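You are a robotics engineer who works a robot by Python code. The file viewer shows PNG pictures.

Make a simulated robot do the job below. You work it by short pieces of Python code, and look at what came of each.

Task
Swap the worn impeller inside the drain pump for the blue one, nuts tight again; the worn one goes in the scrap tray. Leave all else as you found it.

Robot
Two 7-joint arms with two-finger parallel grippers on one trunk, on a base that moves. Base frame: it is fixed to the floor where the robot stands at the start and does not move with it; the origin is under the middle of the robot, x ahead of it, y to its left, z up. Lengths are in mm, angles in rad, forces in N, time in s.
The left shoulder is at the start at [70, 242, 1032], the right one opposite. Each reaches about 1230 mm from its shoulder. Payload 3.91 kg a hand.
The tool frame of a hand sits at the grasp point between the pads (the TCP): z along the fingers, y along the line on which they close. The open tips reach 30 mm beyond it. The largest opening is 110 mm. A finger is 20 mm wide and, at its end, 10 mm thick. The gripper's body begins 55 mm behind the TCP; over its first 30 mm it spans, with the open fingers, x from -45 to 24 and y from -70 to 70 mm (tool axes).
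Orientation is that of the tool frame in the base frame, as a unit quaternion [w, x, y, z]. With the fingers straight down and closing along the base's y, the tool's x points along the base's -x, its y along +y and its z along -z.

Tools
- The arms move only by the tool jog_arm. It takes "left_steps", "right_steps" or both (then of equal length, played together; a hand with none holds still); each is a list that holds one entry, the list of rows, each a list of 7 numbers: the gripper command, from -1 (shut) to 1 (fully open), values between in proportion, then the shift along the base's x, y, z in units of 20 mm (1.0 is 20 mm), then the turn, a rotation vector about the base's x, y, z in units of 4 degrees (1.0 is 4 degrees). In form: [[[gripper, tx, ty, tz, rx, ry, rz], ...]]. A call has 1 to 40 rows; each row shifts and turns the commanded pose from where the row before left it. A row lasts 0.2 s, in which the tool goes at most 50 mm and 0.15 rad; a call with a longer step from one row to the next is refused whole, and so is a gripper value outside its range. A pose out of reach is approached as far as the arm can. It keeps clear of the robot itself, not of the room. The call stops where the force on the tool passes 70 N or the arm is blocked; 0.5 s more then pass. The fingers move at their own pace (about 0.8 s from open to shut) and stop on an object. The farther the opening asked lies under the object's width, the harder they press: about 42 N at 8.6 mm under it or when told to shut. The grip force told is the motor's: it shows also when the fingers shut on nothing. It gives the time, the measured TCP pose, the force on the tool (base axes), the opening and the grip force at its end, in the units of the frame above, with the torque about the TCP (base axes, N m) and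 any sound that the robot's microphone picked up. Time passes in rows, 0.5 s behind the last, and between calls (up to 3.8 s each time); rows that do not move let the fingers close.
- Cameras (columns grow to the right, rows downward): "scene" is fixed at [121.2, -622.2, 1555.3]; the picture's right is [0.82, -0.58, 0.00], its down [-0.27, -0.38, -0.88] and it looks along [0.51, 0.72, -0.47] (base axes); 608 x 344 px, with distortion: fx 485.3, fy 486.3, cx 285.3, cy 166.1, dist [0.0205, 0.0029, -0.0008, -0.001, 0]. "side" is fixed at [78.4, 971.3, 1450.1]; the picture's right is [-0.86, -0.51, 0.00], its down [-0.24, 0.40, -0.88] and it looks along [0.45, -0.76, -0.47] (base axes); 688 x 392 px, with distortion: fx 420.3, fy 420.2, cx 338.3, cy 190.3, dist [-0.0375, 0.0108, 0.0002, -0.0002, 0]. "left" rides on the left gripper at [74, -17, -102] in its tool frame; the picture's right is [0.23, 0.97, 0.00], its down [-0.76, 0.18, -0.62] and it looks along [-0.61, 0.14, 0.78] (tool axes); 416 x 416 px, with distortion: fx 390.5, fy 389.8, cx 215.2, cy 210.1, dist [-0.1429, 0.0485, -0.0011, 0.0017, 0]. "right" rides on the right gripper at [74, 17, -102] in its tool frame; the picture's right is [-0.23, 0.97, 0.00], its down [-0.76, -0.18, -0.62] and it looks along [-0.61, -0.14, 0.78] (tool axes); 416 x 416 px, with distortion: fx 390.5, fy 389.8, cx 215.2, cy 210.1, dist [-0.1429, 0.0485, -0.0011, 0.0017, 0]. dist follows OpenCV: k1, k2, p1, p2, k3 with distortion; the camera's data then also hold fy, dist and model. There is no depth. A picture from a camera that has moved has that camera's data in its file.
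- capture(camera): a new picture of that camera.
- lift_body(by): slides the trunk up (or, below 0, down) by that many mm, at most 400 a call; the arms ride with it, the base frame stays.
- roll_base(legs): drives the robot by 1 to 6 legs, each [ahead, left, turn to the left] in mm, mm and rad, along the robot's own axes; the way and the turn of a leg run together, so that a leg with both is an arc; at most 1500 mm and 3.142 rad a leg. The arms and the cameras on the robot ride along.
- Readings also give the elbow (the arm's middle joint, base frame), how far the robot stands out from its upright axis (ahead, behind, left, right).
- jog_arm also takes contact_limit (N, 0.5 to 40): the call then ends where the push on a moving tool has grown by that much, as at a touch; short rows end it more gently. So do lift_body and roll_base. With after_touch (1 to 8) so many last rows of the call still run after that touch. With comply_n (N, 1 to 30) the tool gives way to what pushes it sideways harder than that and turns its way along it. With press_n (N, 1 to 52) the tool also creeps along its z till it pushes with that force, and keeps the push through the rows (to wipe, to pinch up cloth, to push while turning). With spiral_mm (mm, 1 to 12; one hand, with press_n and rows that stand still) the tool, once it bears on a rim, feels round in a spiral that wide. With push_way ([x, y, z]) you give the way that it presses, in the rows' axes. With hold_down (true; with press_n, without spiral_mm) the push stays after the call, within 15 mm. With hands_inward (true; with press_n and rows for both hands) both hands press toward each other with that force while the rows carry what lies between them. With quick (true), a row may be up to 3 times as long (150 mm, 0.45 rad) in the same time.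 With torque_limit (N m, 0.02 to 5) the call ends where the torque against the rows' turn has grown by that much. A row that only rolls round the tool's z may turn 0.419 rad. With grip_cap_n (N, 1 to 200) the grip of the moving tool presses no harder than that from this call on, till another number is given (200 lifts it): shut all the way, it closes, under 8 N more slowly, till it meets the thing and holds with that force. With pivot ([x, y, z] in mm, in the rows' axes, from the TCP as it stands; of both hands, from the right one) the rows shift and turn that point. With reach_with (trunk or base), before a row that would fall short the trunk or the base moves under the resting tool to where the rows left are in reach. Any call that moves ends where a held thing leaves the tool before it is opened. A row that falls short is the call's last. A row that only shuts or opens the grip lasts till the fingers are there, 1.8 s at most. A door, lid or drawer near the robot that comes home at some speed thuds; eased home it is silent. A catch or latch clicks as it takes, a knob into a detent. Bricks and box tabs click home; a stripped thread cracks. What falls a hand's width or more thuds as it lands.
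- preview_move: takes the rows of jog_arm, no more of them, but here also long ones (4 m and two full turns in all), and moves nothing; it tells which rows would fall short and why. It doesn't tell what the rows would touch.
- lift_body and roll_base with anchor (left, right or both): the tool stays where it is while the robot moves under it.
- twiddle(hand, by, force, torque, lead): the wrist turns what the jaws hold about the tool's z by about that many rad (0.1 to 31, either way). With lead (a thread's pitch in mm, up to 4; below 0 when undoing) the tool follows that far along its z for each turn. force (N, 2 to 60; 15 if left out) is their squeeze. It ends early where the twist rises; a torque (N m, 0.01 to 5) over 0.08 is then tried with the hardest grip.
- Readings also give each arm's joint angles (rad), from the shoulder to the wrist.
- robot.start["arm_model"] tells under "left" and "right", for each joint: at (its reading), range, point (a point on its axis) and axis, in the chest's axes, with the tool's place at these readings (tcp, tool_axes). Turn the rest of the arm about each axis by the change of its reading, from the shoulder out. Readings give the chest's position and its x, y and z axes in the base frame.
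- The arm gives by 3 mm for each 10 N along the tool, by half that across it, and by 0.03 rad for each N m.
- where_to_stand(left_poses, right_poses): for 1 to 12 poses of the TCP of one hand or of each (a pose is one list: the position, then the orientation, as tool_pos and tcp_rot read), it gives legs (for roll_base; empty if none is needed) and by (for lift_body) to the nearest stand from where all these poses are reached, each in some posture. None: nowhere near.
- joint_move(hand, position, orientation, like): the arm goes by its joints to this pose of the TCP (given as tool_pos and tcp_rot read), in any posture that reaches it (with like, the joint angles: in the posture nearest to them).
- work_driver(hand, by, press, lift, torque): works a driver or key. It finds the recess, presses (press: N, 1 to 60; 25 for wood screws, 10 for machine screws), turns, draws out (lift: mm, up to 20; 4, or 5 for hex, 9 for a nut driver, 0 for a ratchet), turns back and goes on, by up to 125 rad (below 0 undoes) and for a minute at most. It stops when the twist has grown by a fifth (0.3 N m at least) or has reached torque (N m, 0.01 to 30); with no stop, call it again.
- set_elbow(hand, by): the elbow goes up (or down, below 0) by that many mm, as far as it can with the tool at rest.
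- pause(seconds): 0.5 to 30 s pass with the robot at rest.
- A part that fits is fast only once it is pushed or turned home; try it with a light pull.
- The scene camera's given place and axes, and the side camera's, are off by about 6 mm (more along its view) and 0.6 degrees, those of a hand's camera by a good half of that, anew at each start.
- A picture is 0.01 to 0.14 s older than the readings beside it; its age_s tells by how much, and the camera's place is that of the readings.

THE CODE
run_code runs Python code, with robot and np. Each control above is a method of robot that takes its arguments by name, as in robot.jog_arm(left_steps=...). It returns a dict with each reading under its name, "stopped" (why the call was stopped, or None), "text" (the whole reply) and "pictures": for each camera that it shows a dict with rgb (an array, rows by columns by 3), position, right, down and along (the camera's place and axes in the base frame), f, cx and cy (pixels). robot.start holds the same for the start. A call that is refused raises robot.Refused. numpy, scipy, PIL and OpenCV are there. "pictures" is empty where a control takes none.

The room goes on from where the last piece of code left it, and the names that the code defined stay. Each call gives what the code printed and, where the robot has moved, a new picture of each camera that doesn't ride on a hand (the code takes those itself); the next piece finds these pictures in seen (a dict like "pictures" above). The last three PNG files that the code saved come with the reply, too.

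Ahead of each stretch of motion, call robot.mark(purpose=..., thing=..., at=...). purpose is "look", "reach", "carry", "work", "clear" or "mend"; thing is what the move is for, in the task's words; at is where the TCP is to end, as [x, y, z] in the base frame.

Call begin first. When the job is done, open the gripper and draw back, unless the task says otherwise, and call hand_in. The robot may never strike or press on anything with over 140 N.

Request:
begin()

```text
The code runs in /workdir/runs/start0.
time_s: 0.0
left_tool_pos: [531.8, 356.2, 1249.4]
left_tcp_rot: [0.0, 0.0, 1.0, 0.001]
left_force: [-1.0, 0.1, 0.7]
left_moment: [-0.02, 0.0, 0.01]
left_gripper_width: 109.9
left_finger_force: 0.1
left_joint angles: [-0.019, 2.293, 0.496, 2.007, 2.403, -1.593, 0.646]
left_elbow: [111.4, 635.4, 1403.3]
right_tool_pos: [749.4, -289.1, 1248.8]
right_tcp_rot: [0.0, 0.0, 1.0, 0.0]
right_force: [0.3, 0.2, -0.5]
right_moment: [0.02, 0.0, 0.01]
right_gripper_width: 109.9
right_finger_force: 0.1
right_joint angles: [2.042, 0.805, -1.45, 1.573, -1.22, 2.012, -2.274]
right_elbow: [424.2, -607.8, 1220.1]
trunk travel left (down, up): [-477.0, 463.0]
robot x, y, heading: [1.5, -0.5, -0.001]
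stands out: [816.0, 270.0, 738.0, 695.0]
chest position: [7.1, 0.4, 1032.3]
chest axes: [[1.0, 0.0, -0.0073], [0.0, 1.0, -0.0004], [0.0073, 0.0004, 1.0]]
at 0 s; pictures: scene, side
```

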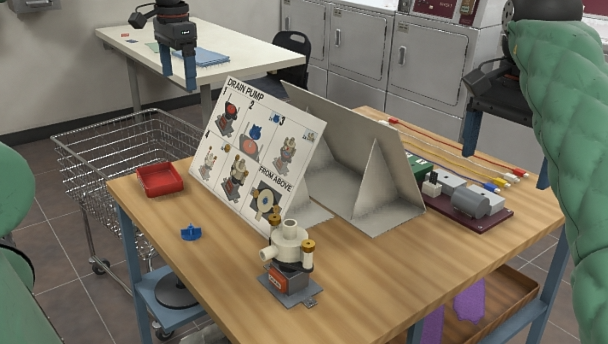

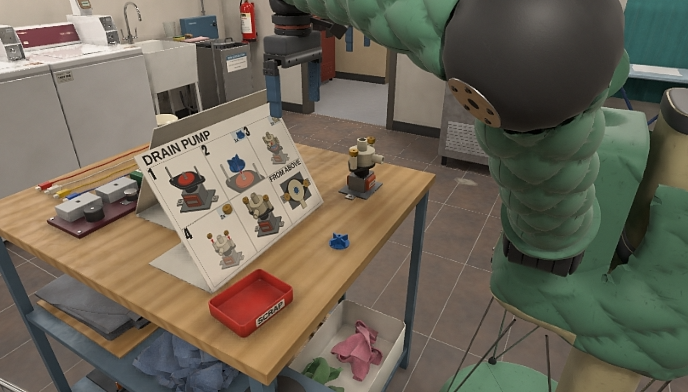

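```python
import numpy as np, cv2
from PIL import Image
print(robot.start.keys())
P=robot.start['pictures']
for k,v in P.items(): print(k,{a:(b if a!='rgb' else b.shape) for a,b in v.items()})
def crop(pic,box,s,name):
    im=Image.fromarray(pic['rgb'] if isinstance(pic,dict) else pic).crop(box)
    im=im.resize((im.width*s,im.height*s),Image.BICUBIC); im.save(name)
crop(P['scene'],(170,60,350,330),5,'a.png')
crop(P['side'],(130,110,400,300),5,'b.png')
l=robot.capture(camera='left'); r=robot.capture(camera='right')
print(l.keys())
Image.fromarray(np.hstack([l['pictures']['left']['rgb'],r['pictures']['right']['rgb']])).resize((1664,832),Image.BICUBIC).save('c.png')
print(robot.start['arm_model'])
```

```text
dict_keys(['stopped', 'text', 'time_s', 'left_tool_pos', 'left_tcp_rot', 'left_force', 'left_moment', 'left_gripper_width', 'left_finger_force', 'left_joint angles', 'left_elbow', 'right_tool_pos', 'right_tcp_rot', 'right_force', 'right_moment', 'right_gripper_width', 'right_finger_force', 'right_joint angles', 'right_elbow', 'trunk travel left (down, up)', 'robot x, y, heading', 'stands out', 'chest position', 'chest axes', 'pictures', 'arm_model'])
scene {'position': array([ 121.2, -622.2, 1555.3]), 'right': array([ 0.8153, -0.579 ,  0.    ]), 'down': array([-0.2704, -0.3808, -0.8842]), 'along': array([ 0.512 ,  0.7209, -0.467 ]), 'f': 485.3, 'cx': 285.3, 'cy': 166.1, 'fy': 486.3, 'dist': array([ 0.0205,  0.0029, -0.0008, -0.001 ,  0.    ]), 'model': 'radial', 'age_s': 0.064, 'rgb': (344, 608, 3)}
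right {'position': array([ 674.6, -271.8, 1352.4]), 'right': array([ 0.2275,  0.9738, -0.0012]), 'down': array([ 0.7624, -0.1774,  0.6224]), 'along': array([ 0.6059, -0.1425, -0.7828]), 'f': 390.5, 'cx': 215.2, 'cy': 210.1, 'fy': 389.8, 'dist': array([-0.1429,  0.0485, -0.0011,  0.0017,  0.    ]), 'model': 'radial', 'age_s': 0.029, 'rgb': (416, 416, 3)}
left {'position': array([ 460.3,  339.8, 1352.1]), 'right': array([-2.265e-01,  9.740e-01,  7.000e-04]), 'down': array([0.7622, 0.1768, 0.6227]), 'along': array([ 0.6063,  0.1415, -0.7825]), 'f': 390.5, 'cx': 215.2, 'cy': 210.1, 'fy': 389.8, 'dist': array([-0.1429,  0.0485, -0.0011,  0.0017,  0.    ]), 'model': 'radial', 'age_s': 0.034, 'rgb': (416, 416, 3)}
side {'position': array([  78.4,  971.3, 1450.1]), 'right': array([-0.8617, -0.5073,  0.    ]), 'down': array([-0.2378,  0.4039, -0.8834]), 'along': array([ 0.4482, -0.7612, -0.4687]), 'f': 420.3, 'cx': 338.3, 'cy': 190.3, 'fy': 420.2, 'dist': array([-0.0375,  0.0108,  0.0002, -0.0002,  0.    ]), 'model': 'radial', 'age_s': 0.107, 'rgb': (392, 688, 3)}
dict_keys(['stopped', 'text', 'taken', 'pictures'])
{'left': {'at': [-0.01955, 2.29371, 0.49532, 2.00643, 2.40402, -1.59383, 0.64612], 'range': [[-1.15192, 2.96706], [-0.40143, 2.56563], [-2.56563, 2.56563], [0.03491, 2.51327], [-2.86234, 2.86234], [-2.00713, 2.00713], [-3.00197, 3.00197]], 'point': [[62.5, 155.5, 1.2], [62.5, 242.1, 1.3], [63.8, 363.7, 108.6], [99.7, 635.9, 372.0], [241.4, 560.1, 405.1], [512.3, 355.9, 416.6], [513.1, 355.9, 361.6]], 'axis': [[0.0, -1.0, -0.0004], [0.9999, 0.0, -0.0124], [-0.0082, -0.7497, -0.6618], [0.4671, 0.5823, -0.6654], [-0.7982, 0.6015, -0.0339], [-0.6016, -0.7988, -0.009], [-0.014, -0.0007, 0.9999]], 'slides': [False, False, False, False, False, False, False], 'tcp': [515.0, 356.0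, 226.6], 'tool_axes': [[-0.9999, -0.0006, -0.014], [-0.0006, 1.0, 0.0007], [0.014, 0.0007, -0.9999]]}, 'right': {'at': [2.04151, 0.80512, -1.45054, 1.57307, -1.21964, 2.01219, -2.27416], 'range': [[-1.15192, 2.96706], [-0.40143, 2.56563], [-2.56563, 2.56563], [0.03491, 2.51327], [-2.86234, 2.86234], [-2.00713, 2.00713], [-3.00197, 3.00197]], 'point': [[62.5, -156.2, 1.1], [62.5, -242.9, 1.1], [162.3, -359.8, 52.8], [416.8, -607.3, 189.5], [532.2, -523.8, 270.9], [728.7, -289.8, 418.7], [729.5, -289.7, 363.7]], 'axis': [[0.0, -1.0, -0.0004], [0.4599, 0.0003, -0.888], [0.6154, -0.721, 0.3185], [-0.5334, -0.0835, 0.8417], [0.5789, 0.6895, 0.4352], [-0.7626, 0.6468, -0.0104], [0.0137, 0.0001, -0.9999]], 'slides': [False, False, False, False, False, False, False], 'tcp': [731.3, -289.7, 228.7], 'tool_axes': [[-0.9999, 0.0, -0.0137], [0.0, 1.0, 0.0001], [0.0137, 0.0001, -0.9999]]}}
at 0 s; pictures: a.png, b.png, c.png
```

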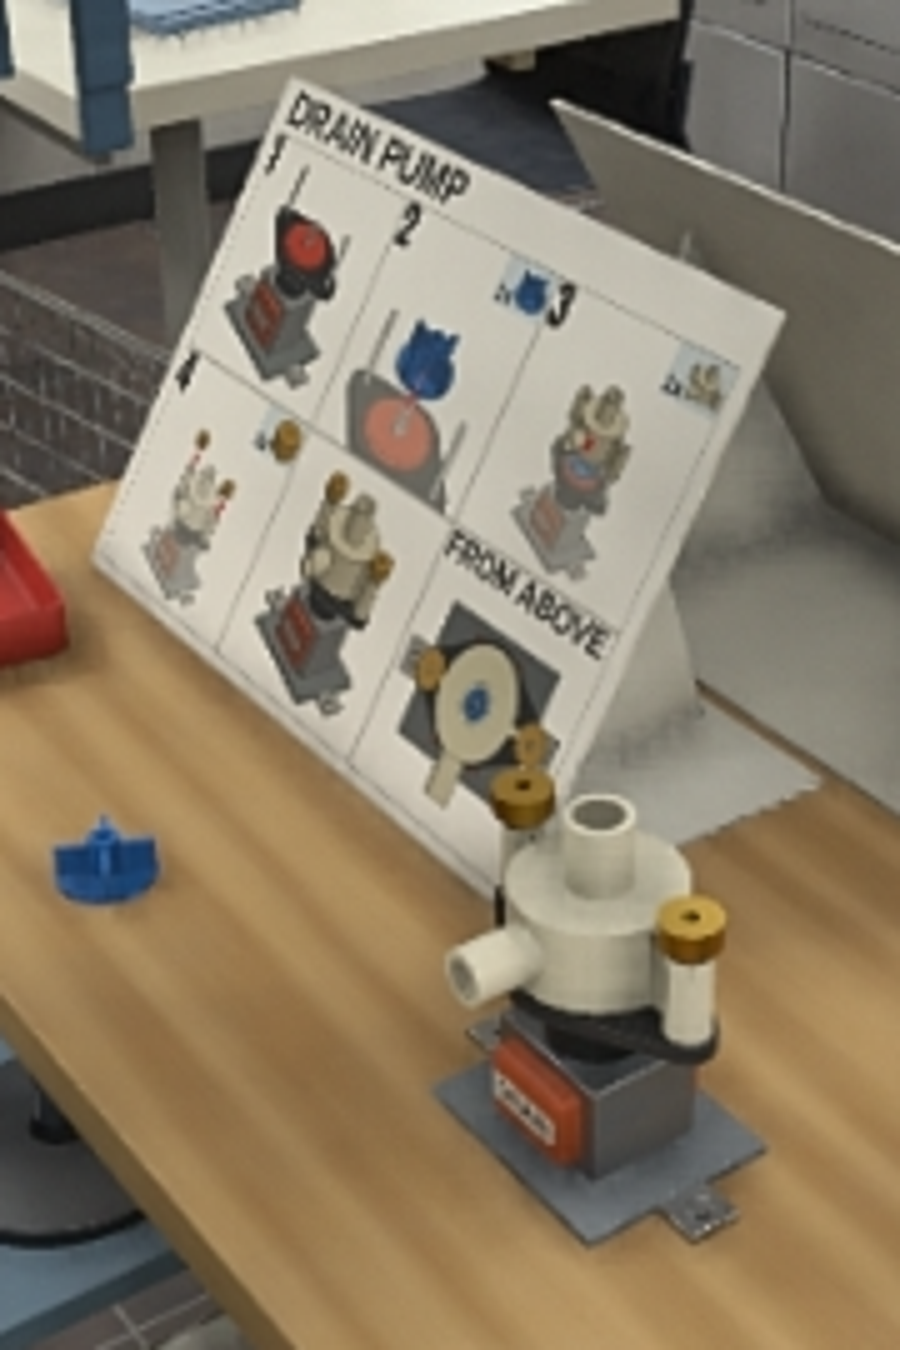

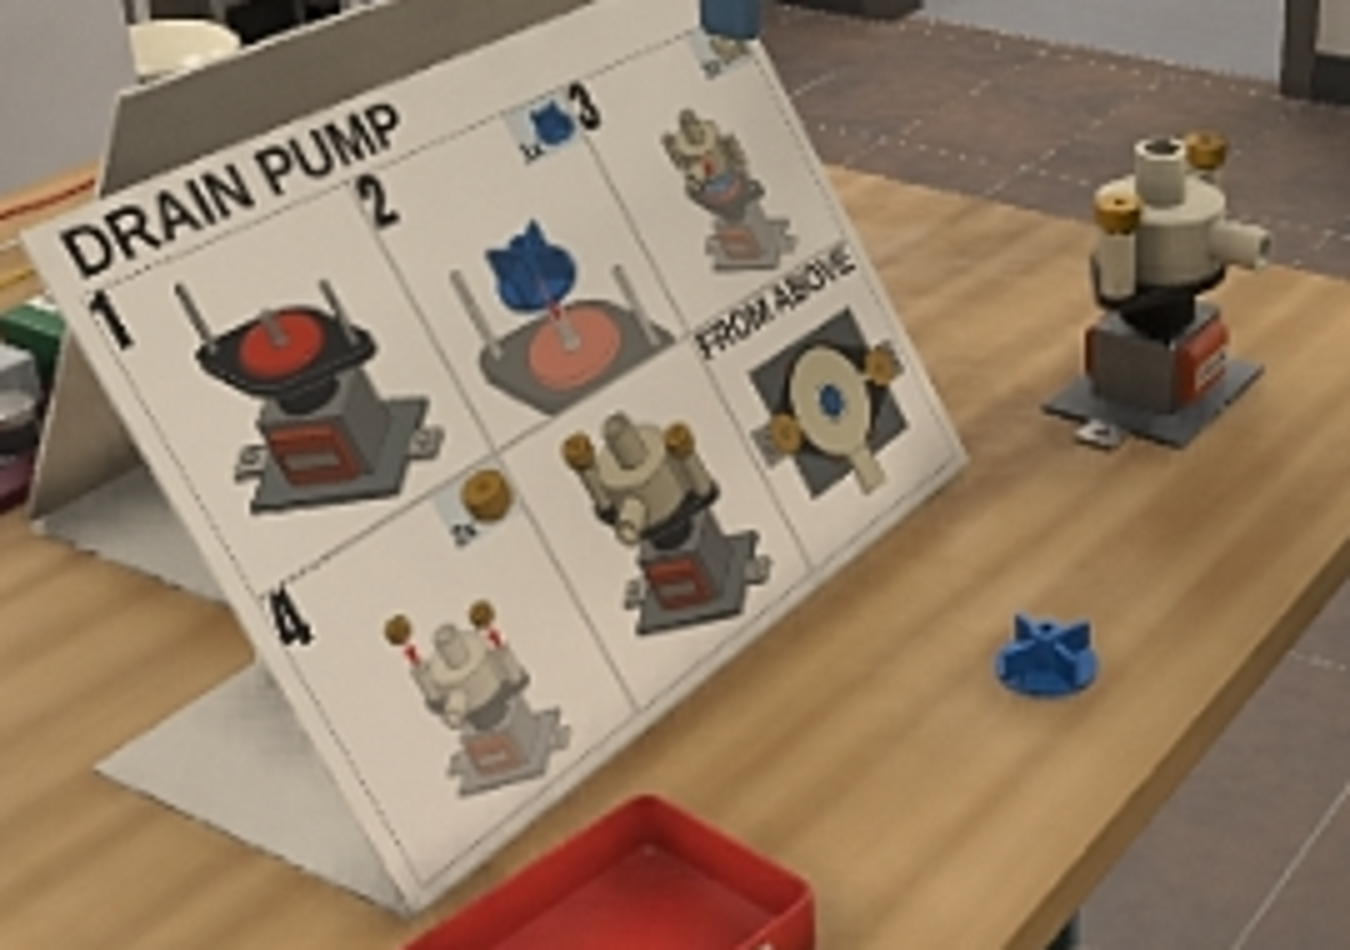

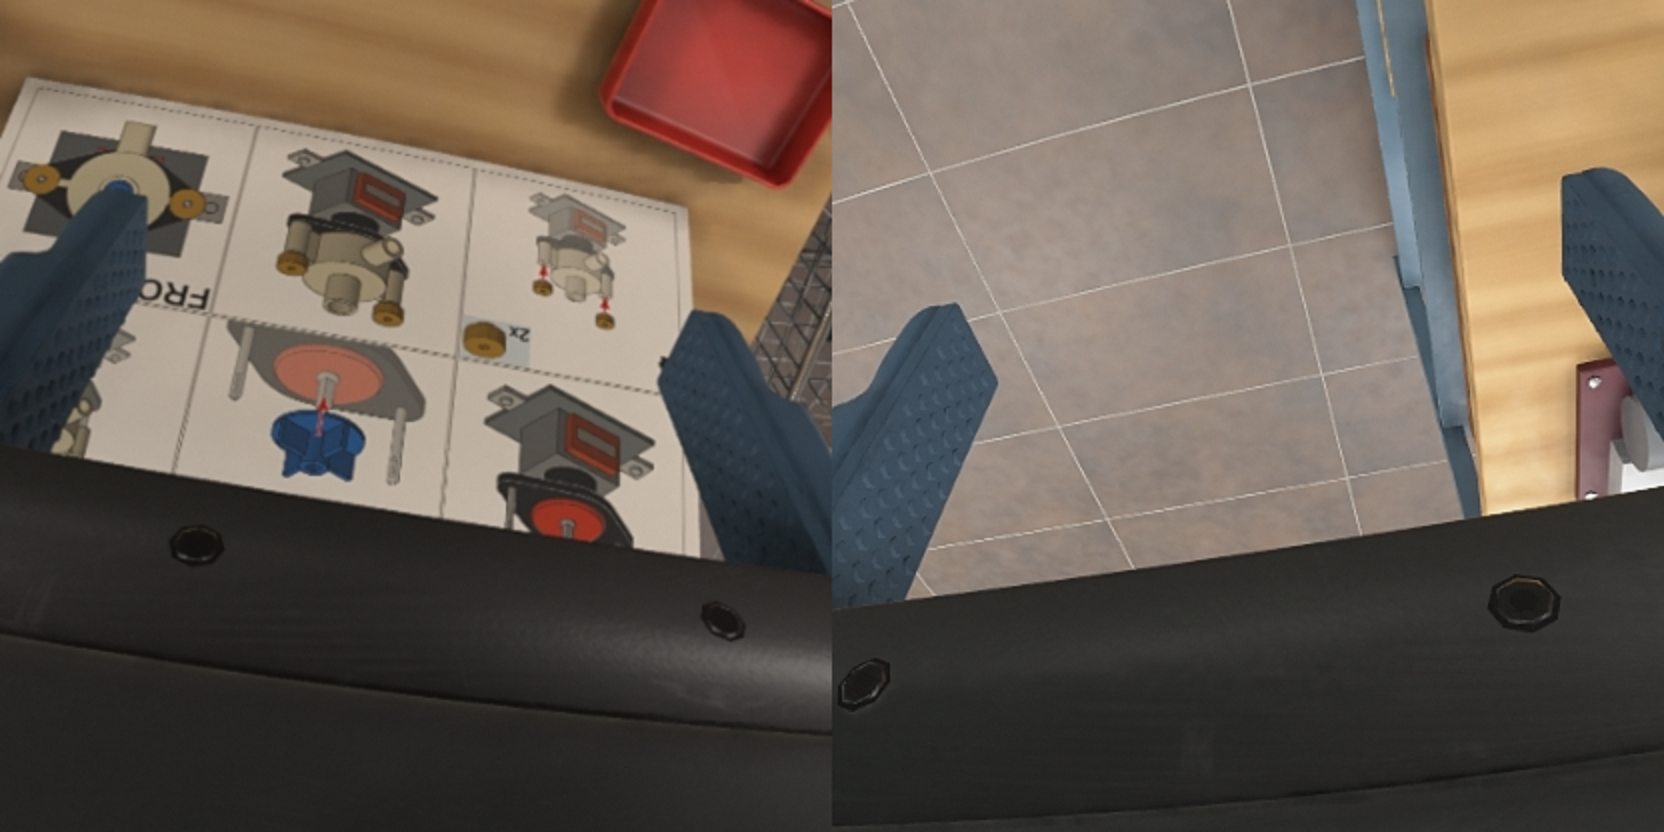

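```python
from scipy.spatial.transform import Rotation as Rot
def Kd(p): return np.array([[p['f'],0,p['cx']],[0,p.get('fy',p['f']),p['cy']],[0,0,1.]]),np.array(p['dist'],float)
def Rc(p):
    M=np.array([p['right'],p['down'],p['along']],float).T
    u,_,vt=np.linalg.svd(M); return u@vt
def ray(p,uv):
    K,d=Kd(p)
    x=cv2.undistortPointsIter(np.array([[uv]],float),K,d,None,None,(3,50,1e-9))[0,0]
    v=Rc(p)@np.array([x[0],x[1],1]); return np.array(p['position'],float),v/np.linalg.norm(v)
def proj(p,X):
    K,d=Kd(p); X=np.atleast_2d(np.array(X,float))
    Xc=(X-p['position'])@Rc(p)
    return cv2.projectPoints(Xc,np.zeros(3),np.zeros(3),K,d)[0][:,0,:]
def tri(*obs):
    A=np.zeros((3,3));b=np.zeros(3);rs=[]
    for p,uv in obs:
        o,v=ray(p,uv);M=np.eye(3)-np.outer(v,v);A+=M;b+=M@o;rs.append((o,v))
    X=np.linalg.solve(A,b)
    return X.round(1),[round(float(np.linalg.norm(np.cross(X-o,v))),1) for o,v in rs]
def onz(p,uv,z):
    o,v=ray(p,uv); return o+v*(z-o[2])/v[2]
S,D=P['scene'],P['side']
def a_(x,y): return (170+(x+.5)/5-.5,60+(y+.5)/5-.5)
def b_(x,y): return (130+(x+.5)/5-.5,110+(y+.5)/5-.5)
for n,a,b in [('nutL',(522,786),(1118,202)),('nutR',(691,916),(1206,141)),('inlet',(600,813),(1160,148)),('outlet',(463,974),(1261,247)),('imp',(104,838),(1047,627)),
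 ('base near-left',(435,1090),(1180,446)),('base near-right',(589,1245),(1263,368)),('card TL',(292,77),(20,235)),('card BL',(92,562),(410,914))]:
    print(n,tri((S,a_(*a)),(D,b_(*b))))
crop(S,(245,205,335,320),10,'a.png')
crop(D,(320,125,400,260),9,'b.png')
Image.fromarray(np.rot90(l['pictures']['left']['rgb'][20:290],2)).resize((416*4,270*4),Image.BICUBIC).save('c.png')
```

```text
nutL (array([ 572.6,   50. , 1016. ]), [2.5, 2.5])
nutR (array([ 574.2,  -57.3, 1016.1]), [1.6, 1.6])
inlet (array([ 5.7430e+02, -4.0000e-01,  1.0302e+03]), [2.1, 2.1])
outlet (array([510.6,  -1.8, 984. ]), [2.7, 2.7])
imp (array([486.1, 271. , 900.5]), [3.2, 3.2])
base near-left (array([529.2,  52.6, 880.2]), [2.4, 2.4])
base near-right (array([529.7, -56.8, 880.6]), [2.5, 2.5])
card TL (array([ 759.7,  554.1, 1144.4]), [1.7, 1.7])
card BL (array([611.6, 552.1, 884. ]), [4.0, 4.0])
at 0 s; pictures: a.png, b.png, c.png
```

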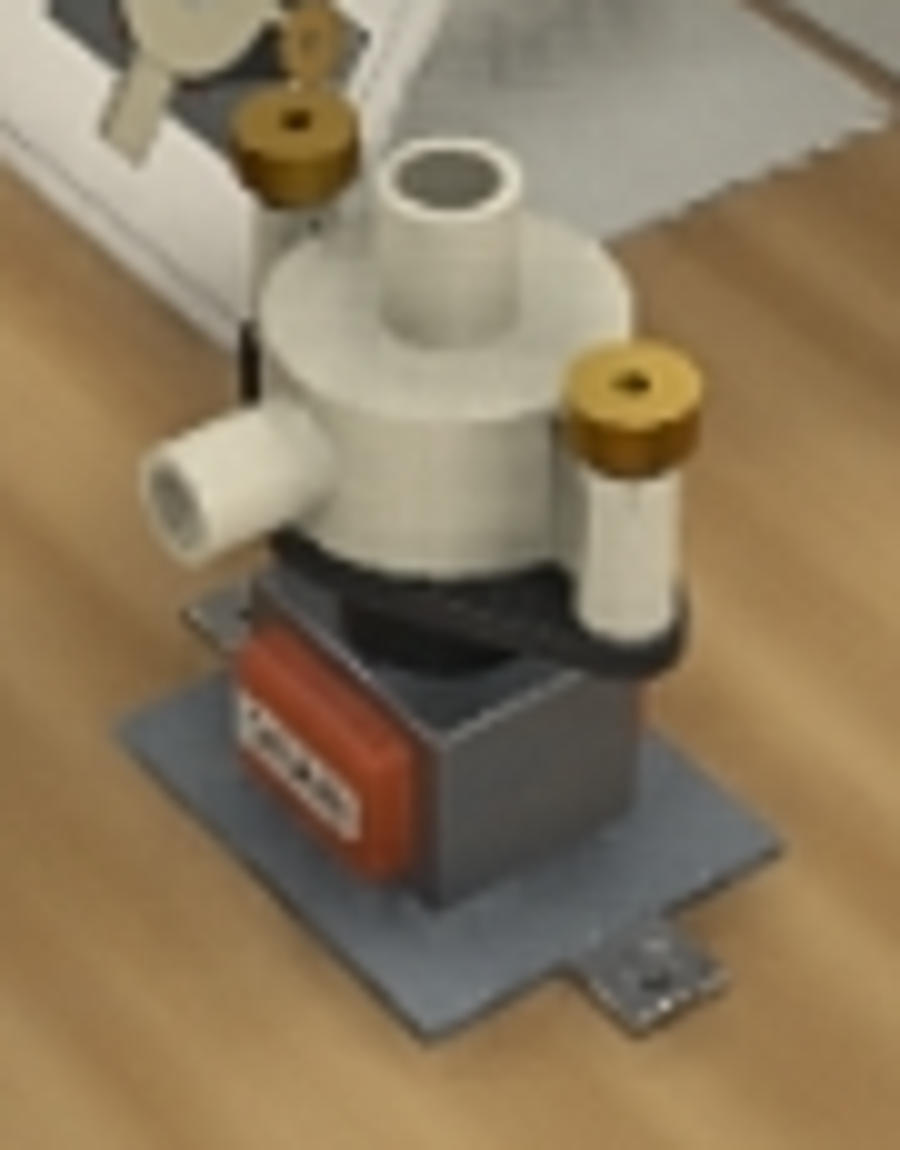

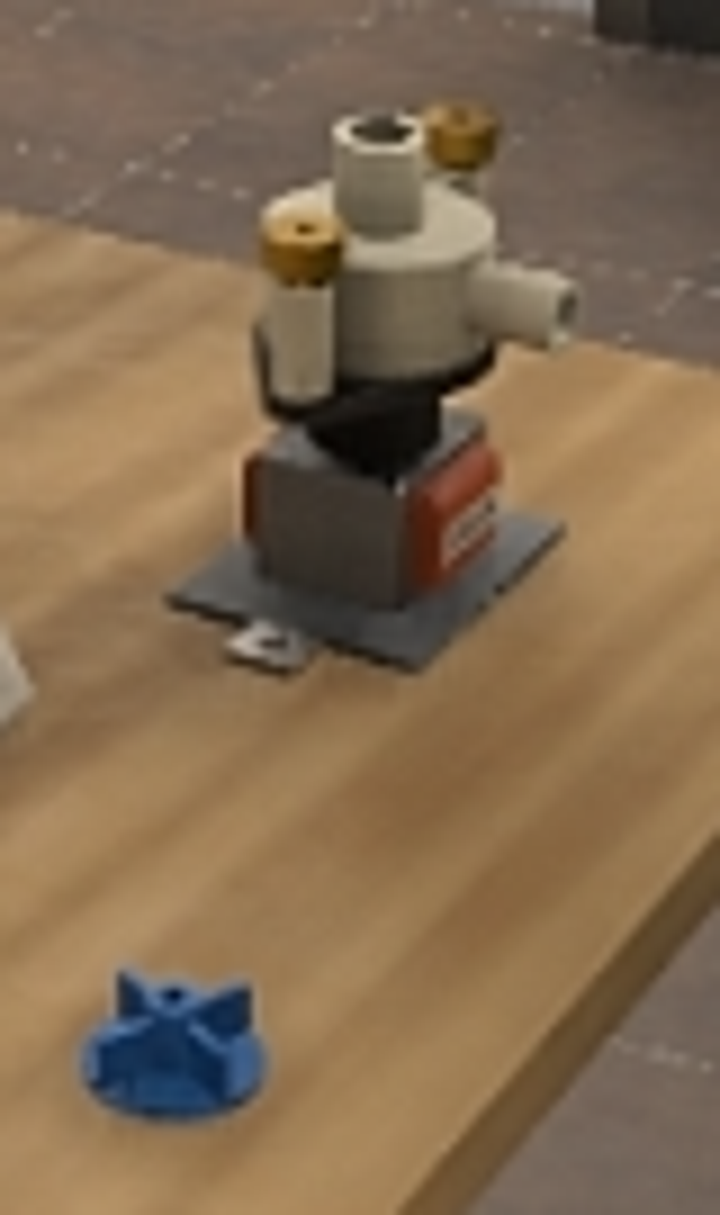

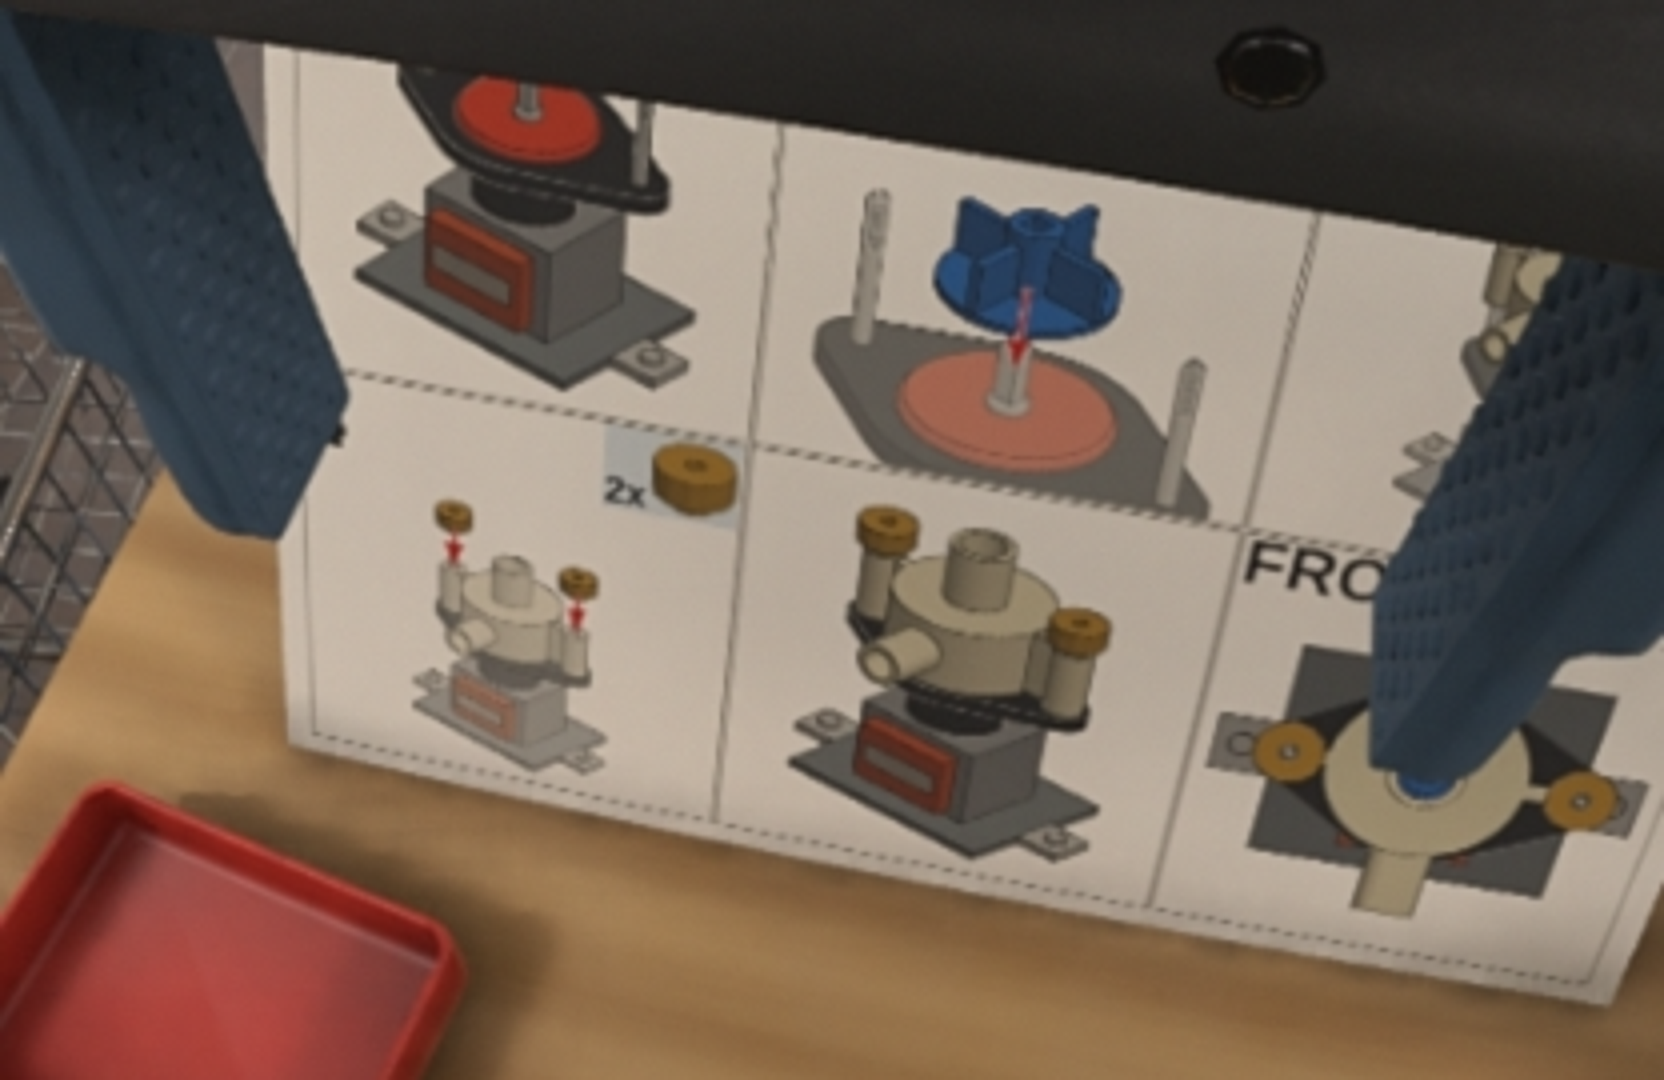

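```python
for n,a,b in [('card BR',None,(968,462)),]:
    print(n,onz(D,b_(*b),882))
print('card TR',onz(S,a_(785,314),1144))
for uv in [(208,299),(259,269),(293,288),(243,324)]: print('tray side',onz(D,uv,908).round())
for uv in [(136,168),(170,162),(182,179),(146,189)]: print('tray scene',onz(S,uv,908).round())
for uv in [(435,174),(266,378)]: print('table side',onz(D,uv,878).round())
for uv in [(106,181),(255,343),(367,343),(565,219)]: print('table scene',onz(S,uv,878).round())
for uv in [(373,237),(425,210),(335,216),(305,229)]: print('card2 foot',onz(S,uv,878).round())

last=dict(robot.start)
def q2R(q): return Rot.from_quat([q[1],q[2],q[3],q[0]])
def R2q(R): x,y,z,w=R.as_quat(); return [w,x,y,z]
DOWN=q2R([0,0,1,0])
def RY(deg): return Rot.from_euler('z',deg,degrees=True)*DOWN
def pose(h,r=None):
    r=r or last; return np.array(r[h+'_tool_pos'],float),q2R(r[h+'_tcp_rot'])
def ypr(R): return (R*DOWN.inv()).as_euler('zyx',degrees=True).round(2)
def upd(r,show=True):
    global last
    if 'left_tool_pos' in r or 'right_tool_pos' in r: last={**last,**r}
    if show: print(r['text'])
    return r
def gw(w): return float(np.clip(w/55-1,-1,1))
from scipy.interpolate import CubicSpline, PchipInterpolator
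def path_pts(pts,rad=40):
    # polyline with rounded corners
    pts=[np.array(p,float) for p in pts]; out=[pts[0]]
    for i in range(1,len(pts)-1):
        a,b,c=pts[i-1:i+2]; la=np.linalg.norm(a-b); lc=np.linalg.norm(c-b)
        rr=rad[i-1] if hasattr(rad,'__len__') else rad
        ra=min(rr,la*(0.5 if i>1 else 1)); rc=min(rr,lc*(0.5 if i<len(pts)-2 else 1))
        p0=b+(a-b)/la*ra; p2=b+(c-b)/lc*rc
        for t in np.linspace(0,1,15): out.append((1-t)**2*p0+2*t*(1-t)*b+t*t*p2)
    out.append(pts[-1]); return np.array(out)
def mkrows(h,wps,R1=None,g0=None,g1=None,step=32,rstep=0.11,rad=40,n=None,start=None,rot_span=(0,1),g_span=(0,0.8)):
    p0,R0=start or pose(h)
    pp=path_pts([p0]+list(wps),rad); s=np.r_[0,np.cumsum(np.linalg.norm(np.diff(pp,axis=0),axis=1))]
    rv=(R1*R0.inv()).as_rotvec() if R1 is not None else np.zeros(3)
    if n is None: n=int(np.clip(np.ceil(max(s[-1]/step*1.35,np.linalg.norm(rv)/(rot_span[1]-rot_span[0])/rstep*1.35)),2,40))
    t=(np.arange(n)+.5)/n; v=np.minimum(1,np.minimum(t,1-t)/0.25); u=np.r_[0,np.cumsum(v)]/v.sum()
    X=np.array([np.interp(u*s[-1],s,pp[:,k]) for k in range(3)]).T
    ur=np.clip((u-rot_span[0])/(rot_span[1]-rot_span[0]),0,1)
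    if g0 is None: g0=g1
    rows=[]
    for i in range(n):
        g=g0+(g1-g0)*np.clip(((i+1)/n-g_span[0])/(g_span[1]-g_span[0]),0,1)
        rows.append([float(g)]+((X[i+1]-X[i])/20).tolist()+(np.degrees(rv*(ur[i+1]-ur[i]))/4).tolist())
    return rows
def brief(h,r):
    p,R=pose(h)
    print('t',r.get('time_s'),'stopped',r['stopped'],'|',h,p,ypr(R),'F',r[h+'_force'],'M',r[h+'_moment'],'w',r[h+'_gripper_width'],'gf',r[h+'_finger_force'])
def jog(h,rows,show=False,**k):
    r=upd(robot.jog_arm(**{h+'_steps':[rows]},**k),show)
    if not show:
        brief(h,r)
        for ln in r['text'].split('\n'):
            if not any(ln.startswith(x) for x in ('time_s','left_','right_','trunk travel','robot x','stands out','chest ')): print('   >',ln)
    return r
shots={}
def snap(h,name):
    p=robot.capture(camera=h)['pictures'][h]
    if h in('left','right'): p['tcp'],p['R']=pose(h); p['w']=last[h+'_gripper_width']
    p['cam']=h; shots[name]=p; return p
rows=mkrows('right',[(574,-57,1160)],RY(0),1,gw(44))
print(len(rows)); print(robot.preview_move(right_steps=[rows+[[gw(44),0,0,-124/20,0,0,0]]])['text'])
print(robot.preview_move(left_steps=[[[0,(574-532)/20,(-3-356)/20,-5,0,0,0],[0,0,0,-8,0,0,0],[0,0,0,5,0,0,0],[0,-4,25,0,0,0,0],[0,0,0,-8,0,0,0],[0,0,-11,-1,0,0,0]]])['text'])
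r0=snap('right','r0'); l0=snap('left','l0')
print(r0['position'],l0['position'])
```

```text
card BR [622.5784015  128.58063055 882.        ]
card TR [ 763.88696652  126.80621975 1144.        ]
tray side [587. 585. 908.]
tray side [562. 468. 908.]
tray side [469. 479. 908.]
tray side [489. 599. 908.]
tray scene [480. 612. 908.]
tray scene [573. 591. 908.]
tray scene [559. 478. 908.]
tray scene [460. 483. 908.]
table side [ 419. -206.  878.]
table side [402. 647. 878.]
table scene [400. 642. 878.]
table scene [433. -90. 878.]
table scene [ 595. -205.  878.]
table scene [1264. -204.  878.]
card2 foot [826.  15. 878.]
card2 foot [1016.   22.  878.]
card2 foot [811. 134. 878.]
card2 foot [715. 133. 878.]
13
every row is in reach
left hand would fall short: row 1, 2, 3 (row 1: joint 2 at its end (1 is at the shoulder); short by 26.0 mm and 0.0 rad; another posture of the arm reaches the last pose; with reach_with the robot looks for a place from which the rows are in reach)
[ 674.6 -271.8 1352.4] [ 460.3  339.8 1352.1]
at 0 s; pictures: scene, side
```

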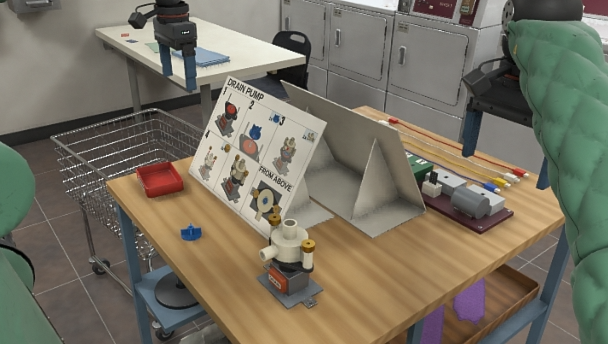

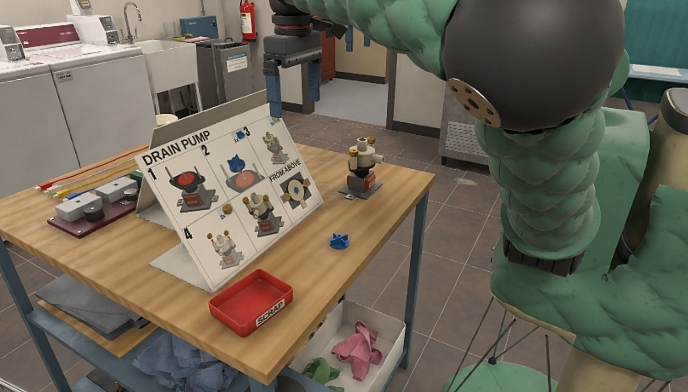

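```python
from scipy.optimize import least_squares
AM=robot.start['arm_model']
def fk(h,q):
    m=AM[h]; R=np.eye(3); t=np.zeros(3); pts=[]
    for i in range(7):
        a=np.array(m['axis'][i]); a=a/np.linalg.norm(a); p=np.array(m['point'][i])
        pts.append(R@p+t)
        Ri=Rot.from_rotvec(a*(q[i]-m['at'][i])).as_matrix(); ti=p-Ri@p
        t=R@ti+t; R=R@Ri
    return R@np.array(m['tcp'])+t, R@np.array(m['tool_axes']).T, np.array(pts)
def chest(dz=0): return np.array(last['chest position'])+[0,0,dz], np.array(last['chest axes']).T
def ik(h,q0,X,R,dz=0):
    c,C=chest(dz); rg=np.array(AM[h]['range'])
    def f(q):
        p,M,_=fk(h,q)
        return np.r_[(C@p+c-X),300*(Rot.from_matrix(C@M)*R.inv()).as_rotvec(),1*(q-q0)]
    s=least_squares(f,np.clip(q0,rg[:,0]+1e-3,rg[:,1]-1e-3),bounds=(rg[:,0],rg[:,1]))
    return s.x,np.linalg.norm(s.fun[:6]),C@fk(h,s.x)[2][3]+c
for h in ('left','right'):
    c,C=chest(); print(C@fk(h,last[h+'_joint angles'])[0]+c)
np.set_printoptions(suppress=True,precision=2,linewidth=150)
for dz in (0,150,250):
  for h,T in (('left',[(574,-3,1100),(574,-3,1000),(520,535,960),(486,271,910)]),('right',[(574,-57,1160),(574,-57,1036),(574,50,1036),(480,-120,910),(574,-250,1150)])):
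    q=np.array(last[h+'_joint angles'])
    for X in T:
        q,e,el=ik(h,q,np.array(X),RY(0),dz); print(dz,h,X,q,round(e,1),el.round())
```

```text
[ 523.65503759  356.39318963 1255.18824923]
[ 739.97585634 -289.11765626 1256.36420879]
0 left (574, -3, 1100) [-1.1   2.57  1.57  2.04  2.04 -1.59  1.48] 14.1 [ 492.  506. 1249.]
0 left (574, -3, 1000) [-1.15  2.57  1.45  2.12  1.92 -1.46  1.5 ] 12.1 [ 504.  506. 1221.]
0 left (520, 535, 960) [-1.15  1.56  1.41  2.18  1.71 -1.78  0.61] 0.0 [ 100.  784. 1040.]
0 left (486, 271, 910) [-1.15  1.95  1.28  2.45  1.75 -1.52  1.24] 0.0 [ 289.  731. 1119.]
0 right (574, -57, 1160) [ 2.03  0.64 -1.46  2.   -1.06  1.75 -1.71] 0.0 [ 476. -536. 1241.]
0 right (574, -57, 1036) [ 1.91  0.67 -1.54  2.13 -1.22  1.63 -1.67] 0.0 [ 491. -549. 1183.]
0 right (574, 50, 1036) [ 1.91  0.46 -1.55  2.03 -1.22  1.59 -1.57] 0.0 [ 542. -449. 1202.]
0 right (480, -120, 910) [ 1.8   0.84 -1.65  2.43 -1.39  1.52 -1.56] 0.0 [ 449. -619. 1121.]
0 right (574, -250, 1150) [ 2.03  0.99 -1.46  2.08 -1.1   1.86 -1.96] 0.0 [ 362. -675. 1180.]
150 left (574, -3, 1100) [-1.15  2.57  1.35  2.15  1.87 -1.37  1.51] 16.6 [ 505.  507. 1368.]
150 left (574, -3, 1000) [-1.15  2.57  1.15  2.2   1.75 -1.17  1.52] 37.0 [ 507.  509. 1361.]
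150 left (520, 535, 960) [-1.15  1.53  1.09  2.2   1.52 -1.53  0.6 ] 0.0 [  86.  784. 1172.]
150 left (486, 271, 910) [-1.15  2.04  0.88  2.45  1.45 -1.23  1.3 ] 0.0 [ 324.  713. 1270.]
150 right (574, -57, 1160) [ 1.84  0.67 -1.52  2.15 -1.27  1.64 -1.65] 0.0 [ 499. -550. 1305.]
150 right (574, -57, 1036) [ 1.71  0.68 -1.63  2.2  -1.47  1.53 -1.63] 0.0 [ 510. -553. 1242.]
150 right (574, 50, 1036) [ 1.7   0.46 -1.62  2.1  -1.46  1.52 -1.51] 0.0 [ 566. -450. 1248.]
150 right (480, -120, 910) [ 1.57  0.82 -1.78  2.42 -1.73  1.43 -1.53] 0.0 [ 464. -615. 1175.]
150 right (574, -250, 1150) [ 1.84  1.06 -1.54  2.22 -1.3   1.7  -1.95] 0.0 [ 357. -695. 1265.]
250 left (574, -3, 1100) [-1.15  2.57  1.15  2.2   1.75 -1.17  1.52] 37.0 [ 507.  509. 1461.]
250 left (574, -3, 1000) [-1.15  2.57  0.96  2.23  1.63 -0.96  1.53] 71.9 [ 508.  512. 1455.]
250 left (520, 535, 960) [-1.15  1.57  0.87  2.17  1.41 -1.34  0.61] 0.0 [ 103.  783. 1271.]
250 left (486, 271, 910) [-1.15  2.2   0.6   2.38  1.27 -0.97  1.42] 0.0 [ 390.  666. 1392.]
250 right (574, -57, 1160) [ 1.7   0.68 -1.57  2.19 -1.44  1.58 -1.63] 0.0 [ 510. -553. 1341.]
250 right (574, -57, 1036) [ 1.56  0.68 -1.69  2.2  -1.65  1.48 -1.62] 0.0 [ 515. -552. 1275.]
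250 right (574, 50, 1036) [ 1.55  0.46 -1.67  2.09 -1.64  1.49 -1.5 ] 0.0 [ 571. -449. 1271.]
250 right (480, -120, 910) [ 1.41  0.81 -1.85  2.36 -1.94  1.38 -1.54] 0.0 [ 463. -608. 1209.]
250 right (574, -250, 1150) [ 1.71  1.08 -1.6   2.27 -1.46  1.6  -1.95] 0.0 [ 357. -701. 1321.]
at 0 s; pictures: none, as the robot has not moved
```

```python
robot.mark(purpose='reach',thing='right nut of the drain pump',at=[574,-57,1036])
r=jog('right',mkrows('right',[(566,-56,1155)],RY(0),1,gw(42)))
r1=snap('right','r1'); s1=snap('scene','s1'); d1=snap('side','d1')
print(r1['position']-r1['tcp'])
crop(r1,(0,0,416,416),3,'a.png')
```

```text
t 4.0 stopped None | right [ 564.6  -56.1 1157.8] [ 0.   -0.11 -0.  ] F [0.4, -0.6, -0.5] M [-0.01, -0.02, 0.0] w 42.9 gf 0.0
   > right joints allow a turn about the tool's z of: [5.411, -1.396]
[-75.2  17.3 103.5]
at 4 s; pictures: scene, side, a.png
```

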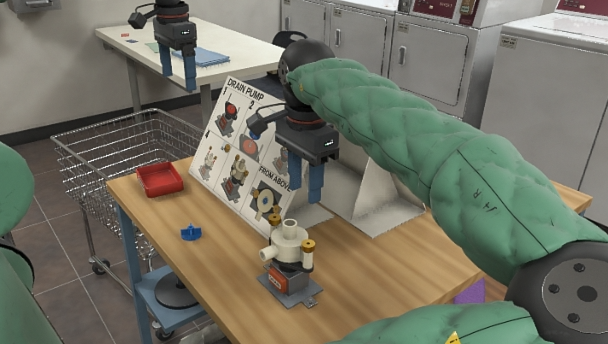

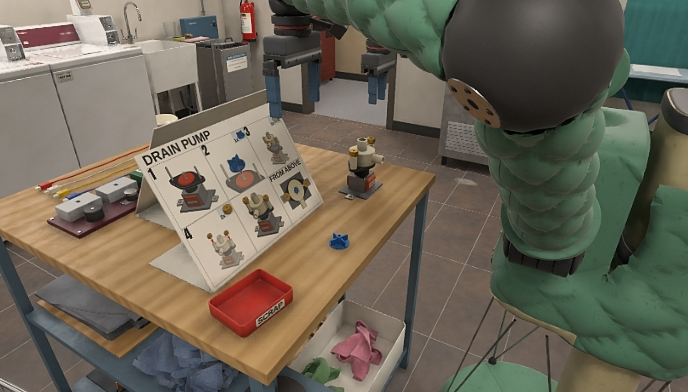

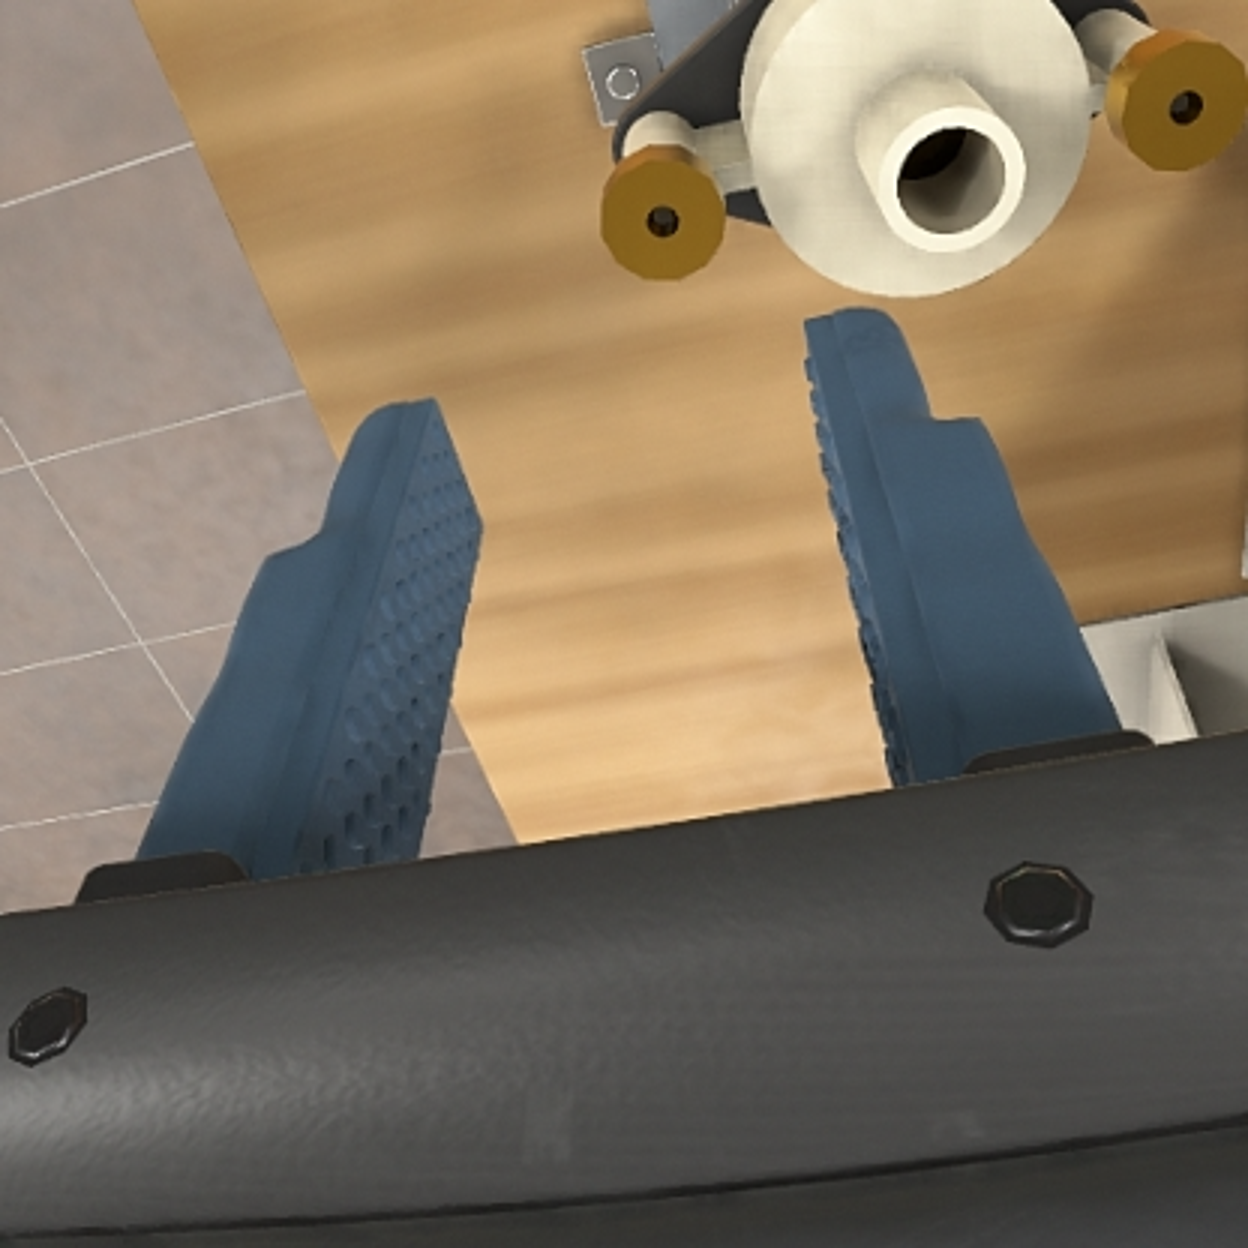

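```python
def c3(x,y,s=3,o=(0,0)): return (o[0]+(x+.5)/s-.5,o[1]+(y+.5)/s-.5)
def overlay(p,pts,box,s,name,lines=()):
    im=np.array(Image.fromarray(p['rgb']).crop(box).resize(((box[2]-box[0])*s,(box[3]-box[1])*s),Image.BICUBIC))
    f=lambda X:((proj(p,X)-box[:2]+.5)*s-.5)
    if len(pts):
        for u in f(pts): cv2.drawMarker(im,tuple(int(round(a)) for a in u),(255,0,0),cv2.MARKER_CROSS,10,1)
    for L in lines: cv2.polylines(im,[np.round(f(L)*16).astype(np.int32)],False,(0,255,0),1,cv2.LINE_AA,4)
    if name: Image.fromarray(im).save(name)
    return im
def tool2w(p,X): return p['tcp']+p['R'].apply(np.array(X,float))
def fing(p):
    w=p['w']/2
    return [tool2w(p,[(10,s*w,-30),(10,s*w,30),(-10,s*w,30),(-10,s*w,-30)]) for s in(1,-1)]
overlay(r1,[(574.2,-57.3,1016),(572.6,50,1016),(574.3,-.4,1030)],(0,0,416,310),4,'a.png',fing(r1))
overlay(r0,[],(0,0,416,310),4,'b.png',fing(r0))
for n,a,b,c in [('nutL',(522,786),(1118,202),(1186,106)),('nutR',(691,916),(1206,141),(662,221)),('inlet',(600,813),(1160,148),(951,181))]:
    print(n,tri((S,a_(*a)),(D,b_(*b)),(r1,c3(*c))), onz(r1,c3(*c),1016 if n!='inlet' else 1030))
A=overlay(s1,[],(265,135,345,215),8,None,fing(r1)); B=overlay(d1,[],(335,35,415,115),8,None,fing(r1))
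C=overlay(s1,[],(140,25,220,105),8,None,fing(l0)); E=overlay(d1,[],(250,50,330,130),8,None,fing(l0))
Image.fromarray(np.vstack([np.hstack([A,B]),np.hstack([C,E])])).save('c.png')
print(r['text'])
```

```text
nutL (array([ 571.8,   52.9, 1016.6]), [3.7, 2.7, 2.8]) [ 571.24   55.94 1016.  ]
nutR (array([ 573.6,  -55.9, 1015.9]), [1.7, 2.1, 1.6]) [ 572.56  -54.67 1016.  ]
inlet (array([ 573.5,    1.9, 1030.2]), [2.7, 2.6, 2.3]) [ 572.27    3.78 1030.  ]
time_s: 4.0
left_tool_pos: [533.1, 357.4, 1249.4]
left_tcp_rot: [-0.001, 0.0, 1.0, 0.0]
left_force: [-0.8, -0.1, 0.4]
left_moment: [-0.02, -0.01, -0.01]
left_gripper_width: 109.9
left_finger_force: 0.0
left_joint angles: [-0.023, 2.295, 0.496, 2.007, 2.405, -1.593, 0.646]
left_elbow: [110.7, 634.2, 1403.1]
right_tool_pos: [564.6, -56.1, 1157.8]
right_tcp_rot: [0.001, 0.0, 1.0, 0.0]
right_force: [0.4, -0.6, -0.5]
right_moment: [-0.01, -0.02, 0.0]
right_gripper_width: 42.9
right_finger_force: 0.0
right_joint angles: [2.224, 0.651, -1.655, 2.04, -0.974, 1.618, -1.761]
right_elbow: [431.7, -540.1, 1302.6]
right joints allow a turn about the tool's z of: [5.411, -1.396]
trunk travel left (down, up): [-477.0, 463.0]
robot x, y, heading: [1.5, -0.5, -0.001]
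stands out: [615.0, 270.0, 739.0, 620.0]
chest position: [7.2, 0.3, 1032.3]
chest axes: [[1.0, 0.0, -0.0067], [0.0, 1.0, -0.0014], [0.0067, 0.0014, 1.0]]
at 4 s; pictures: a.png, b.png, c.png
```

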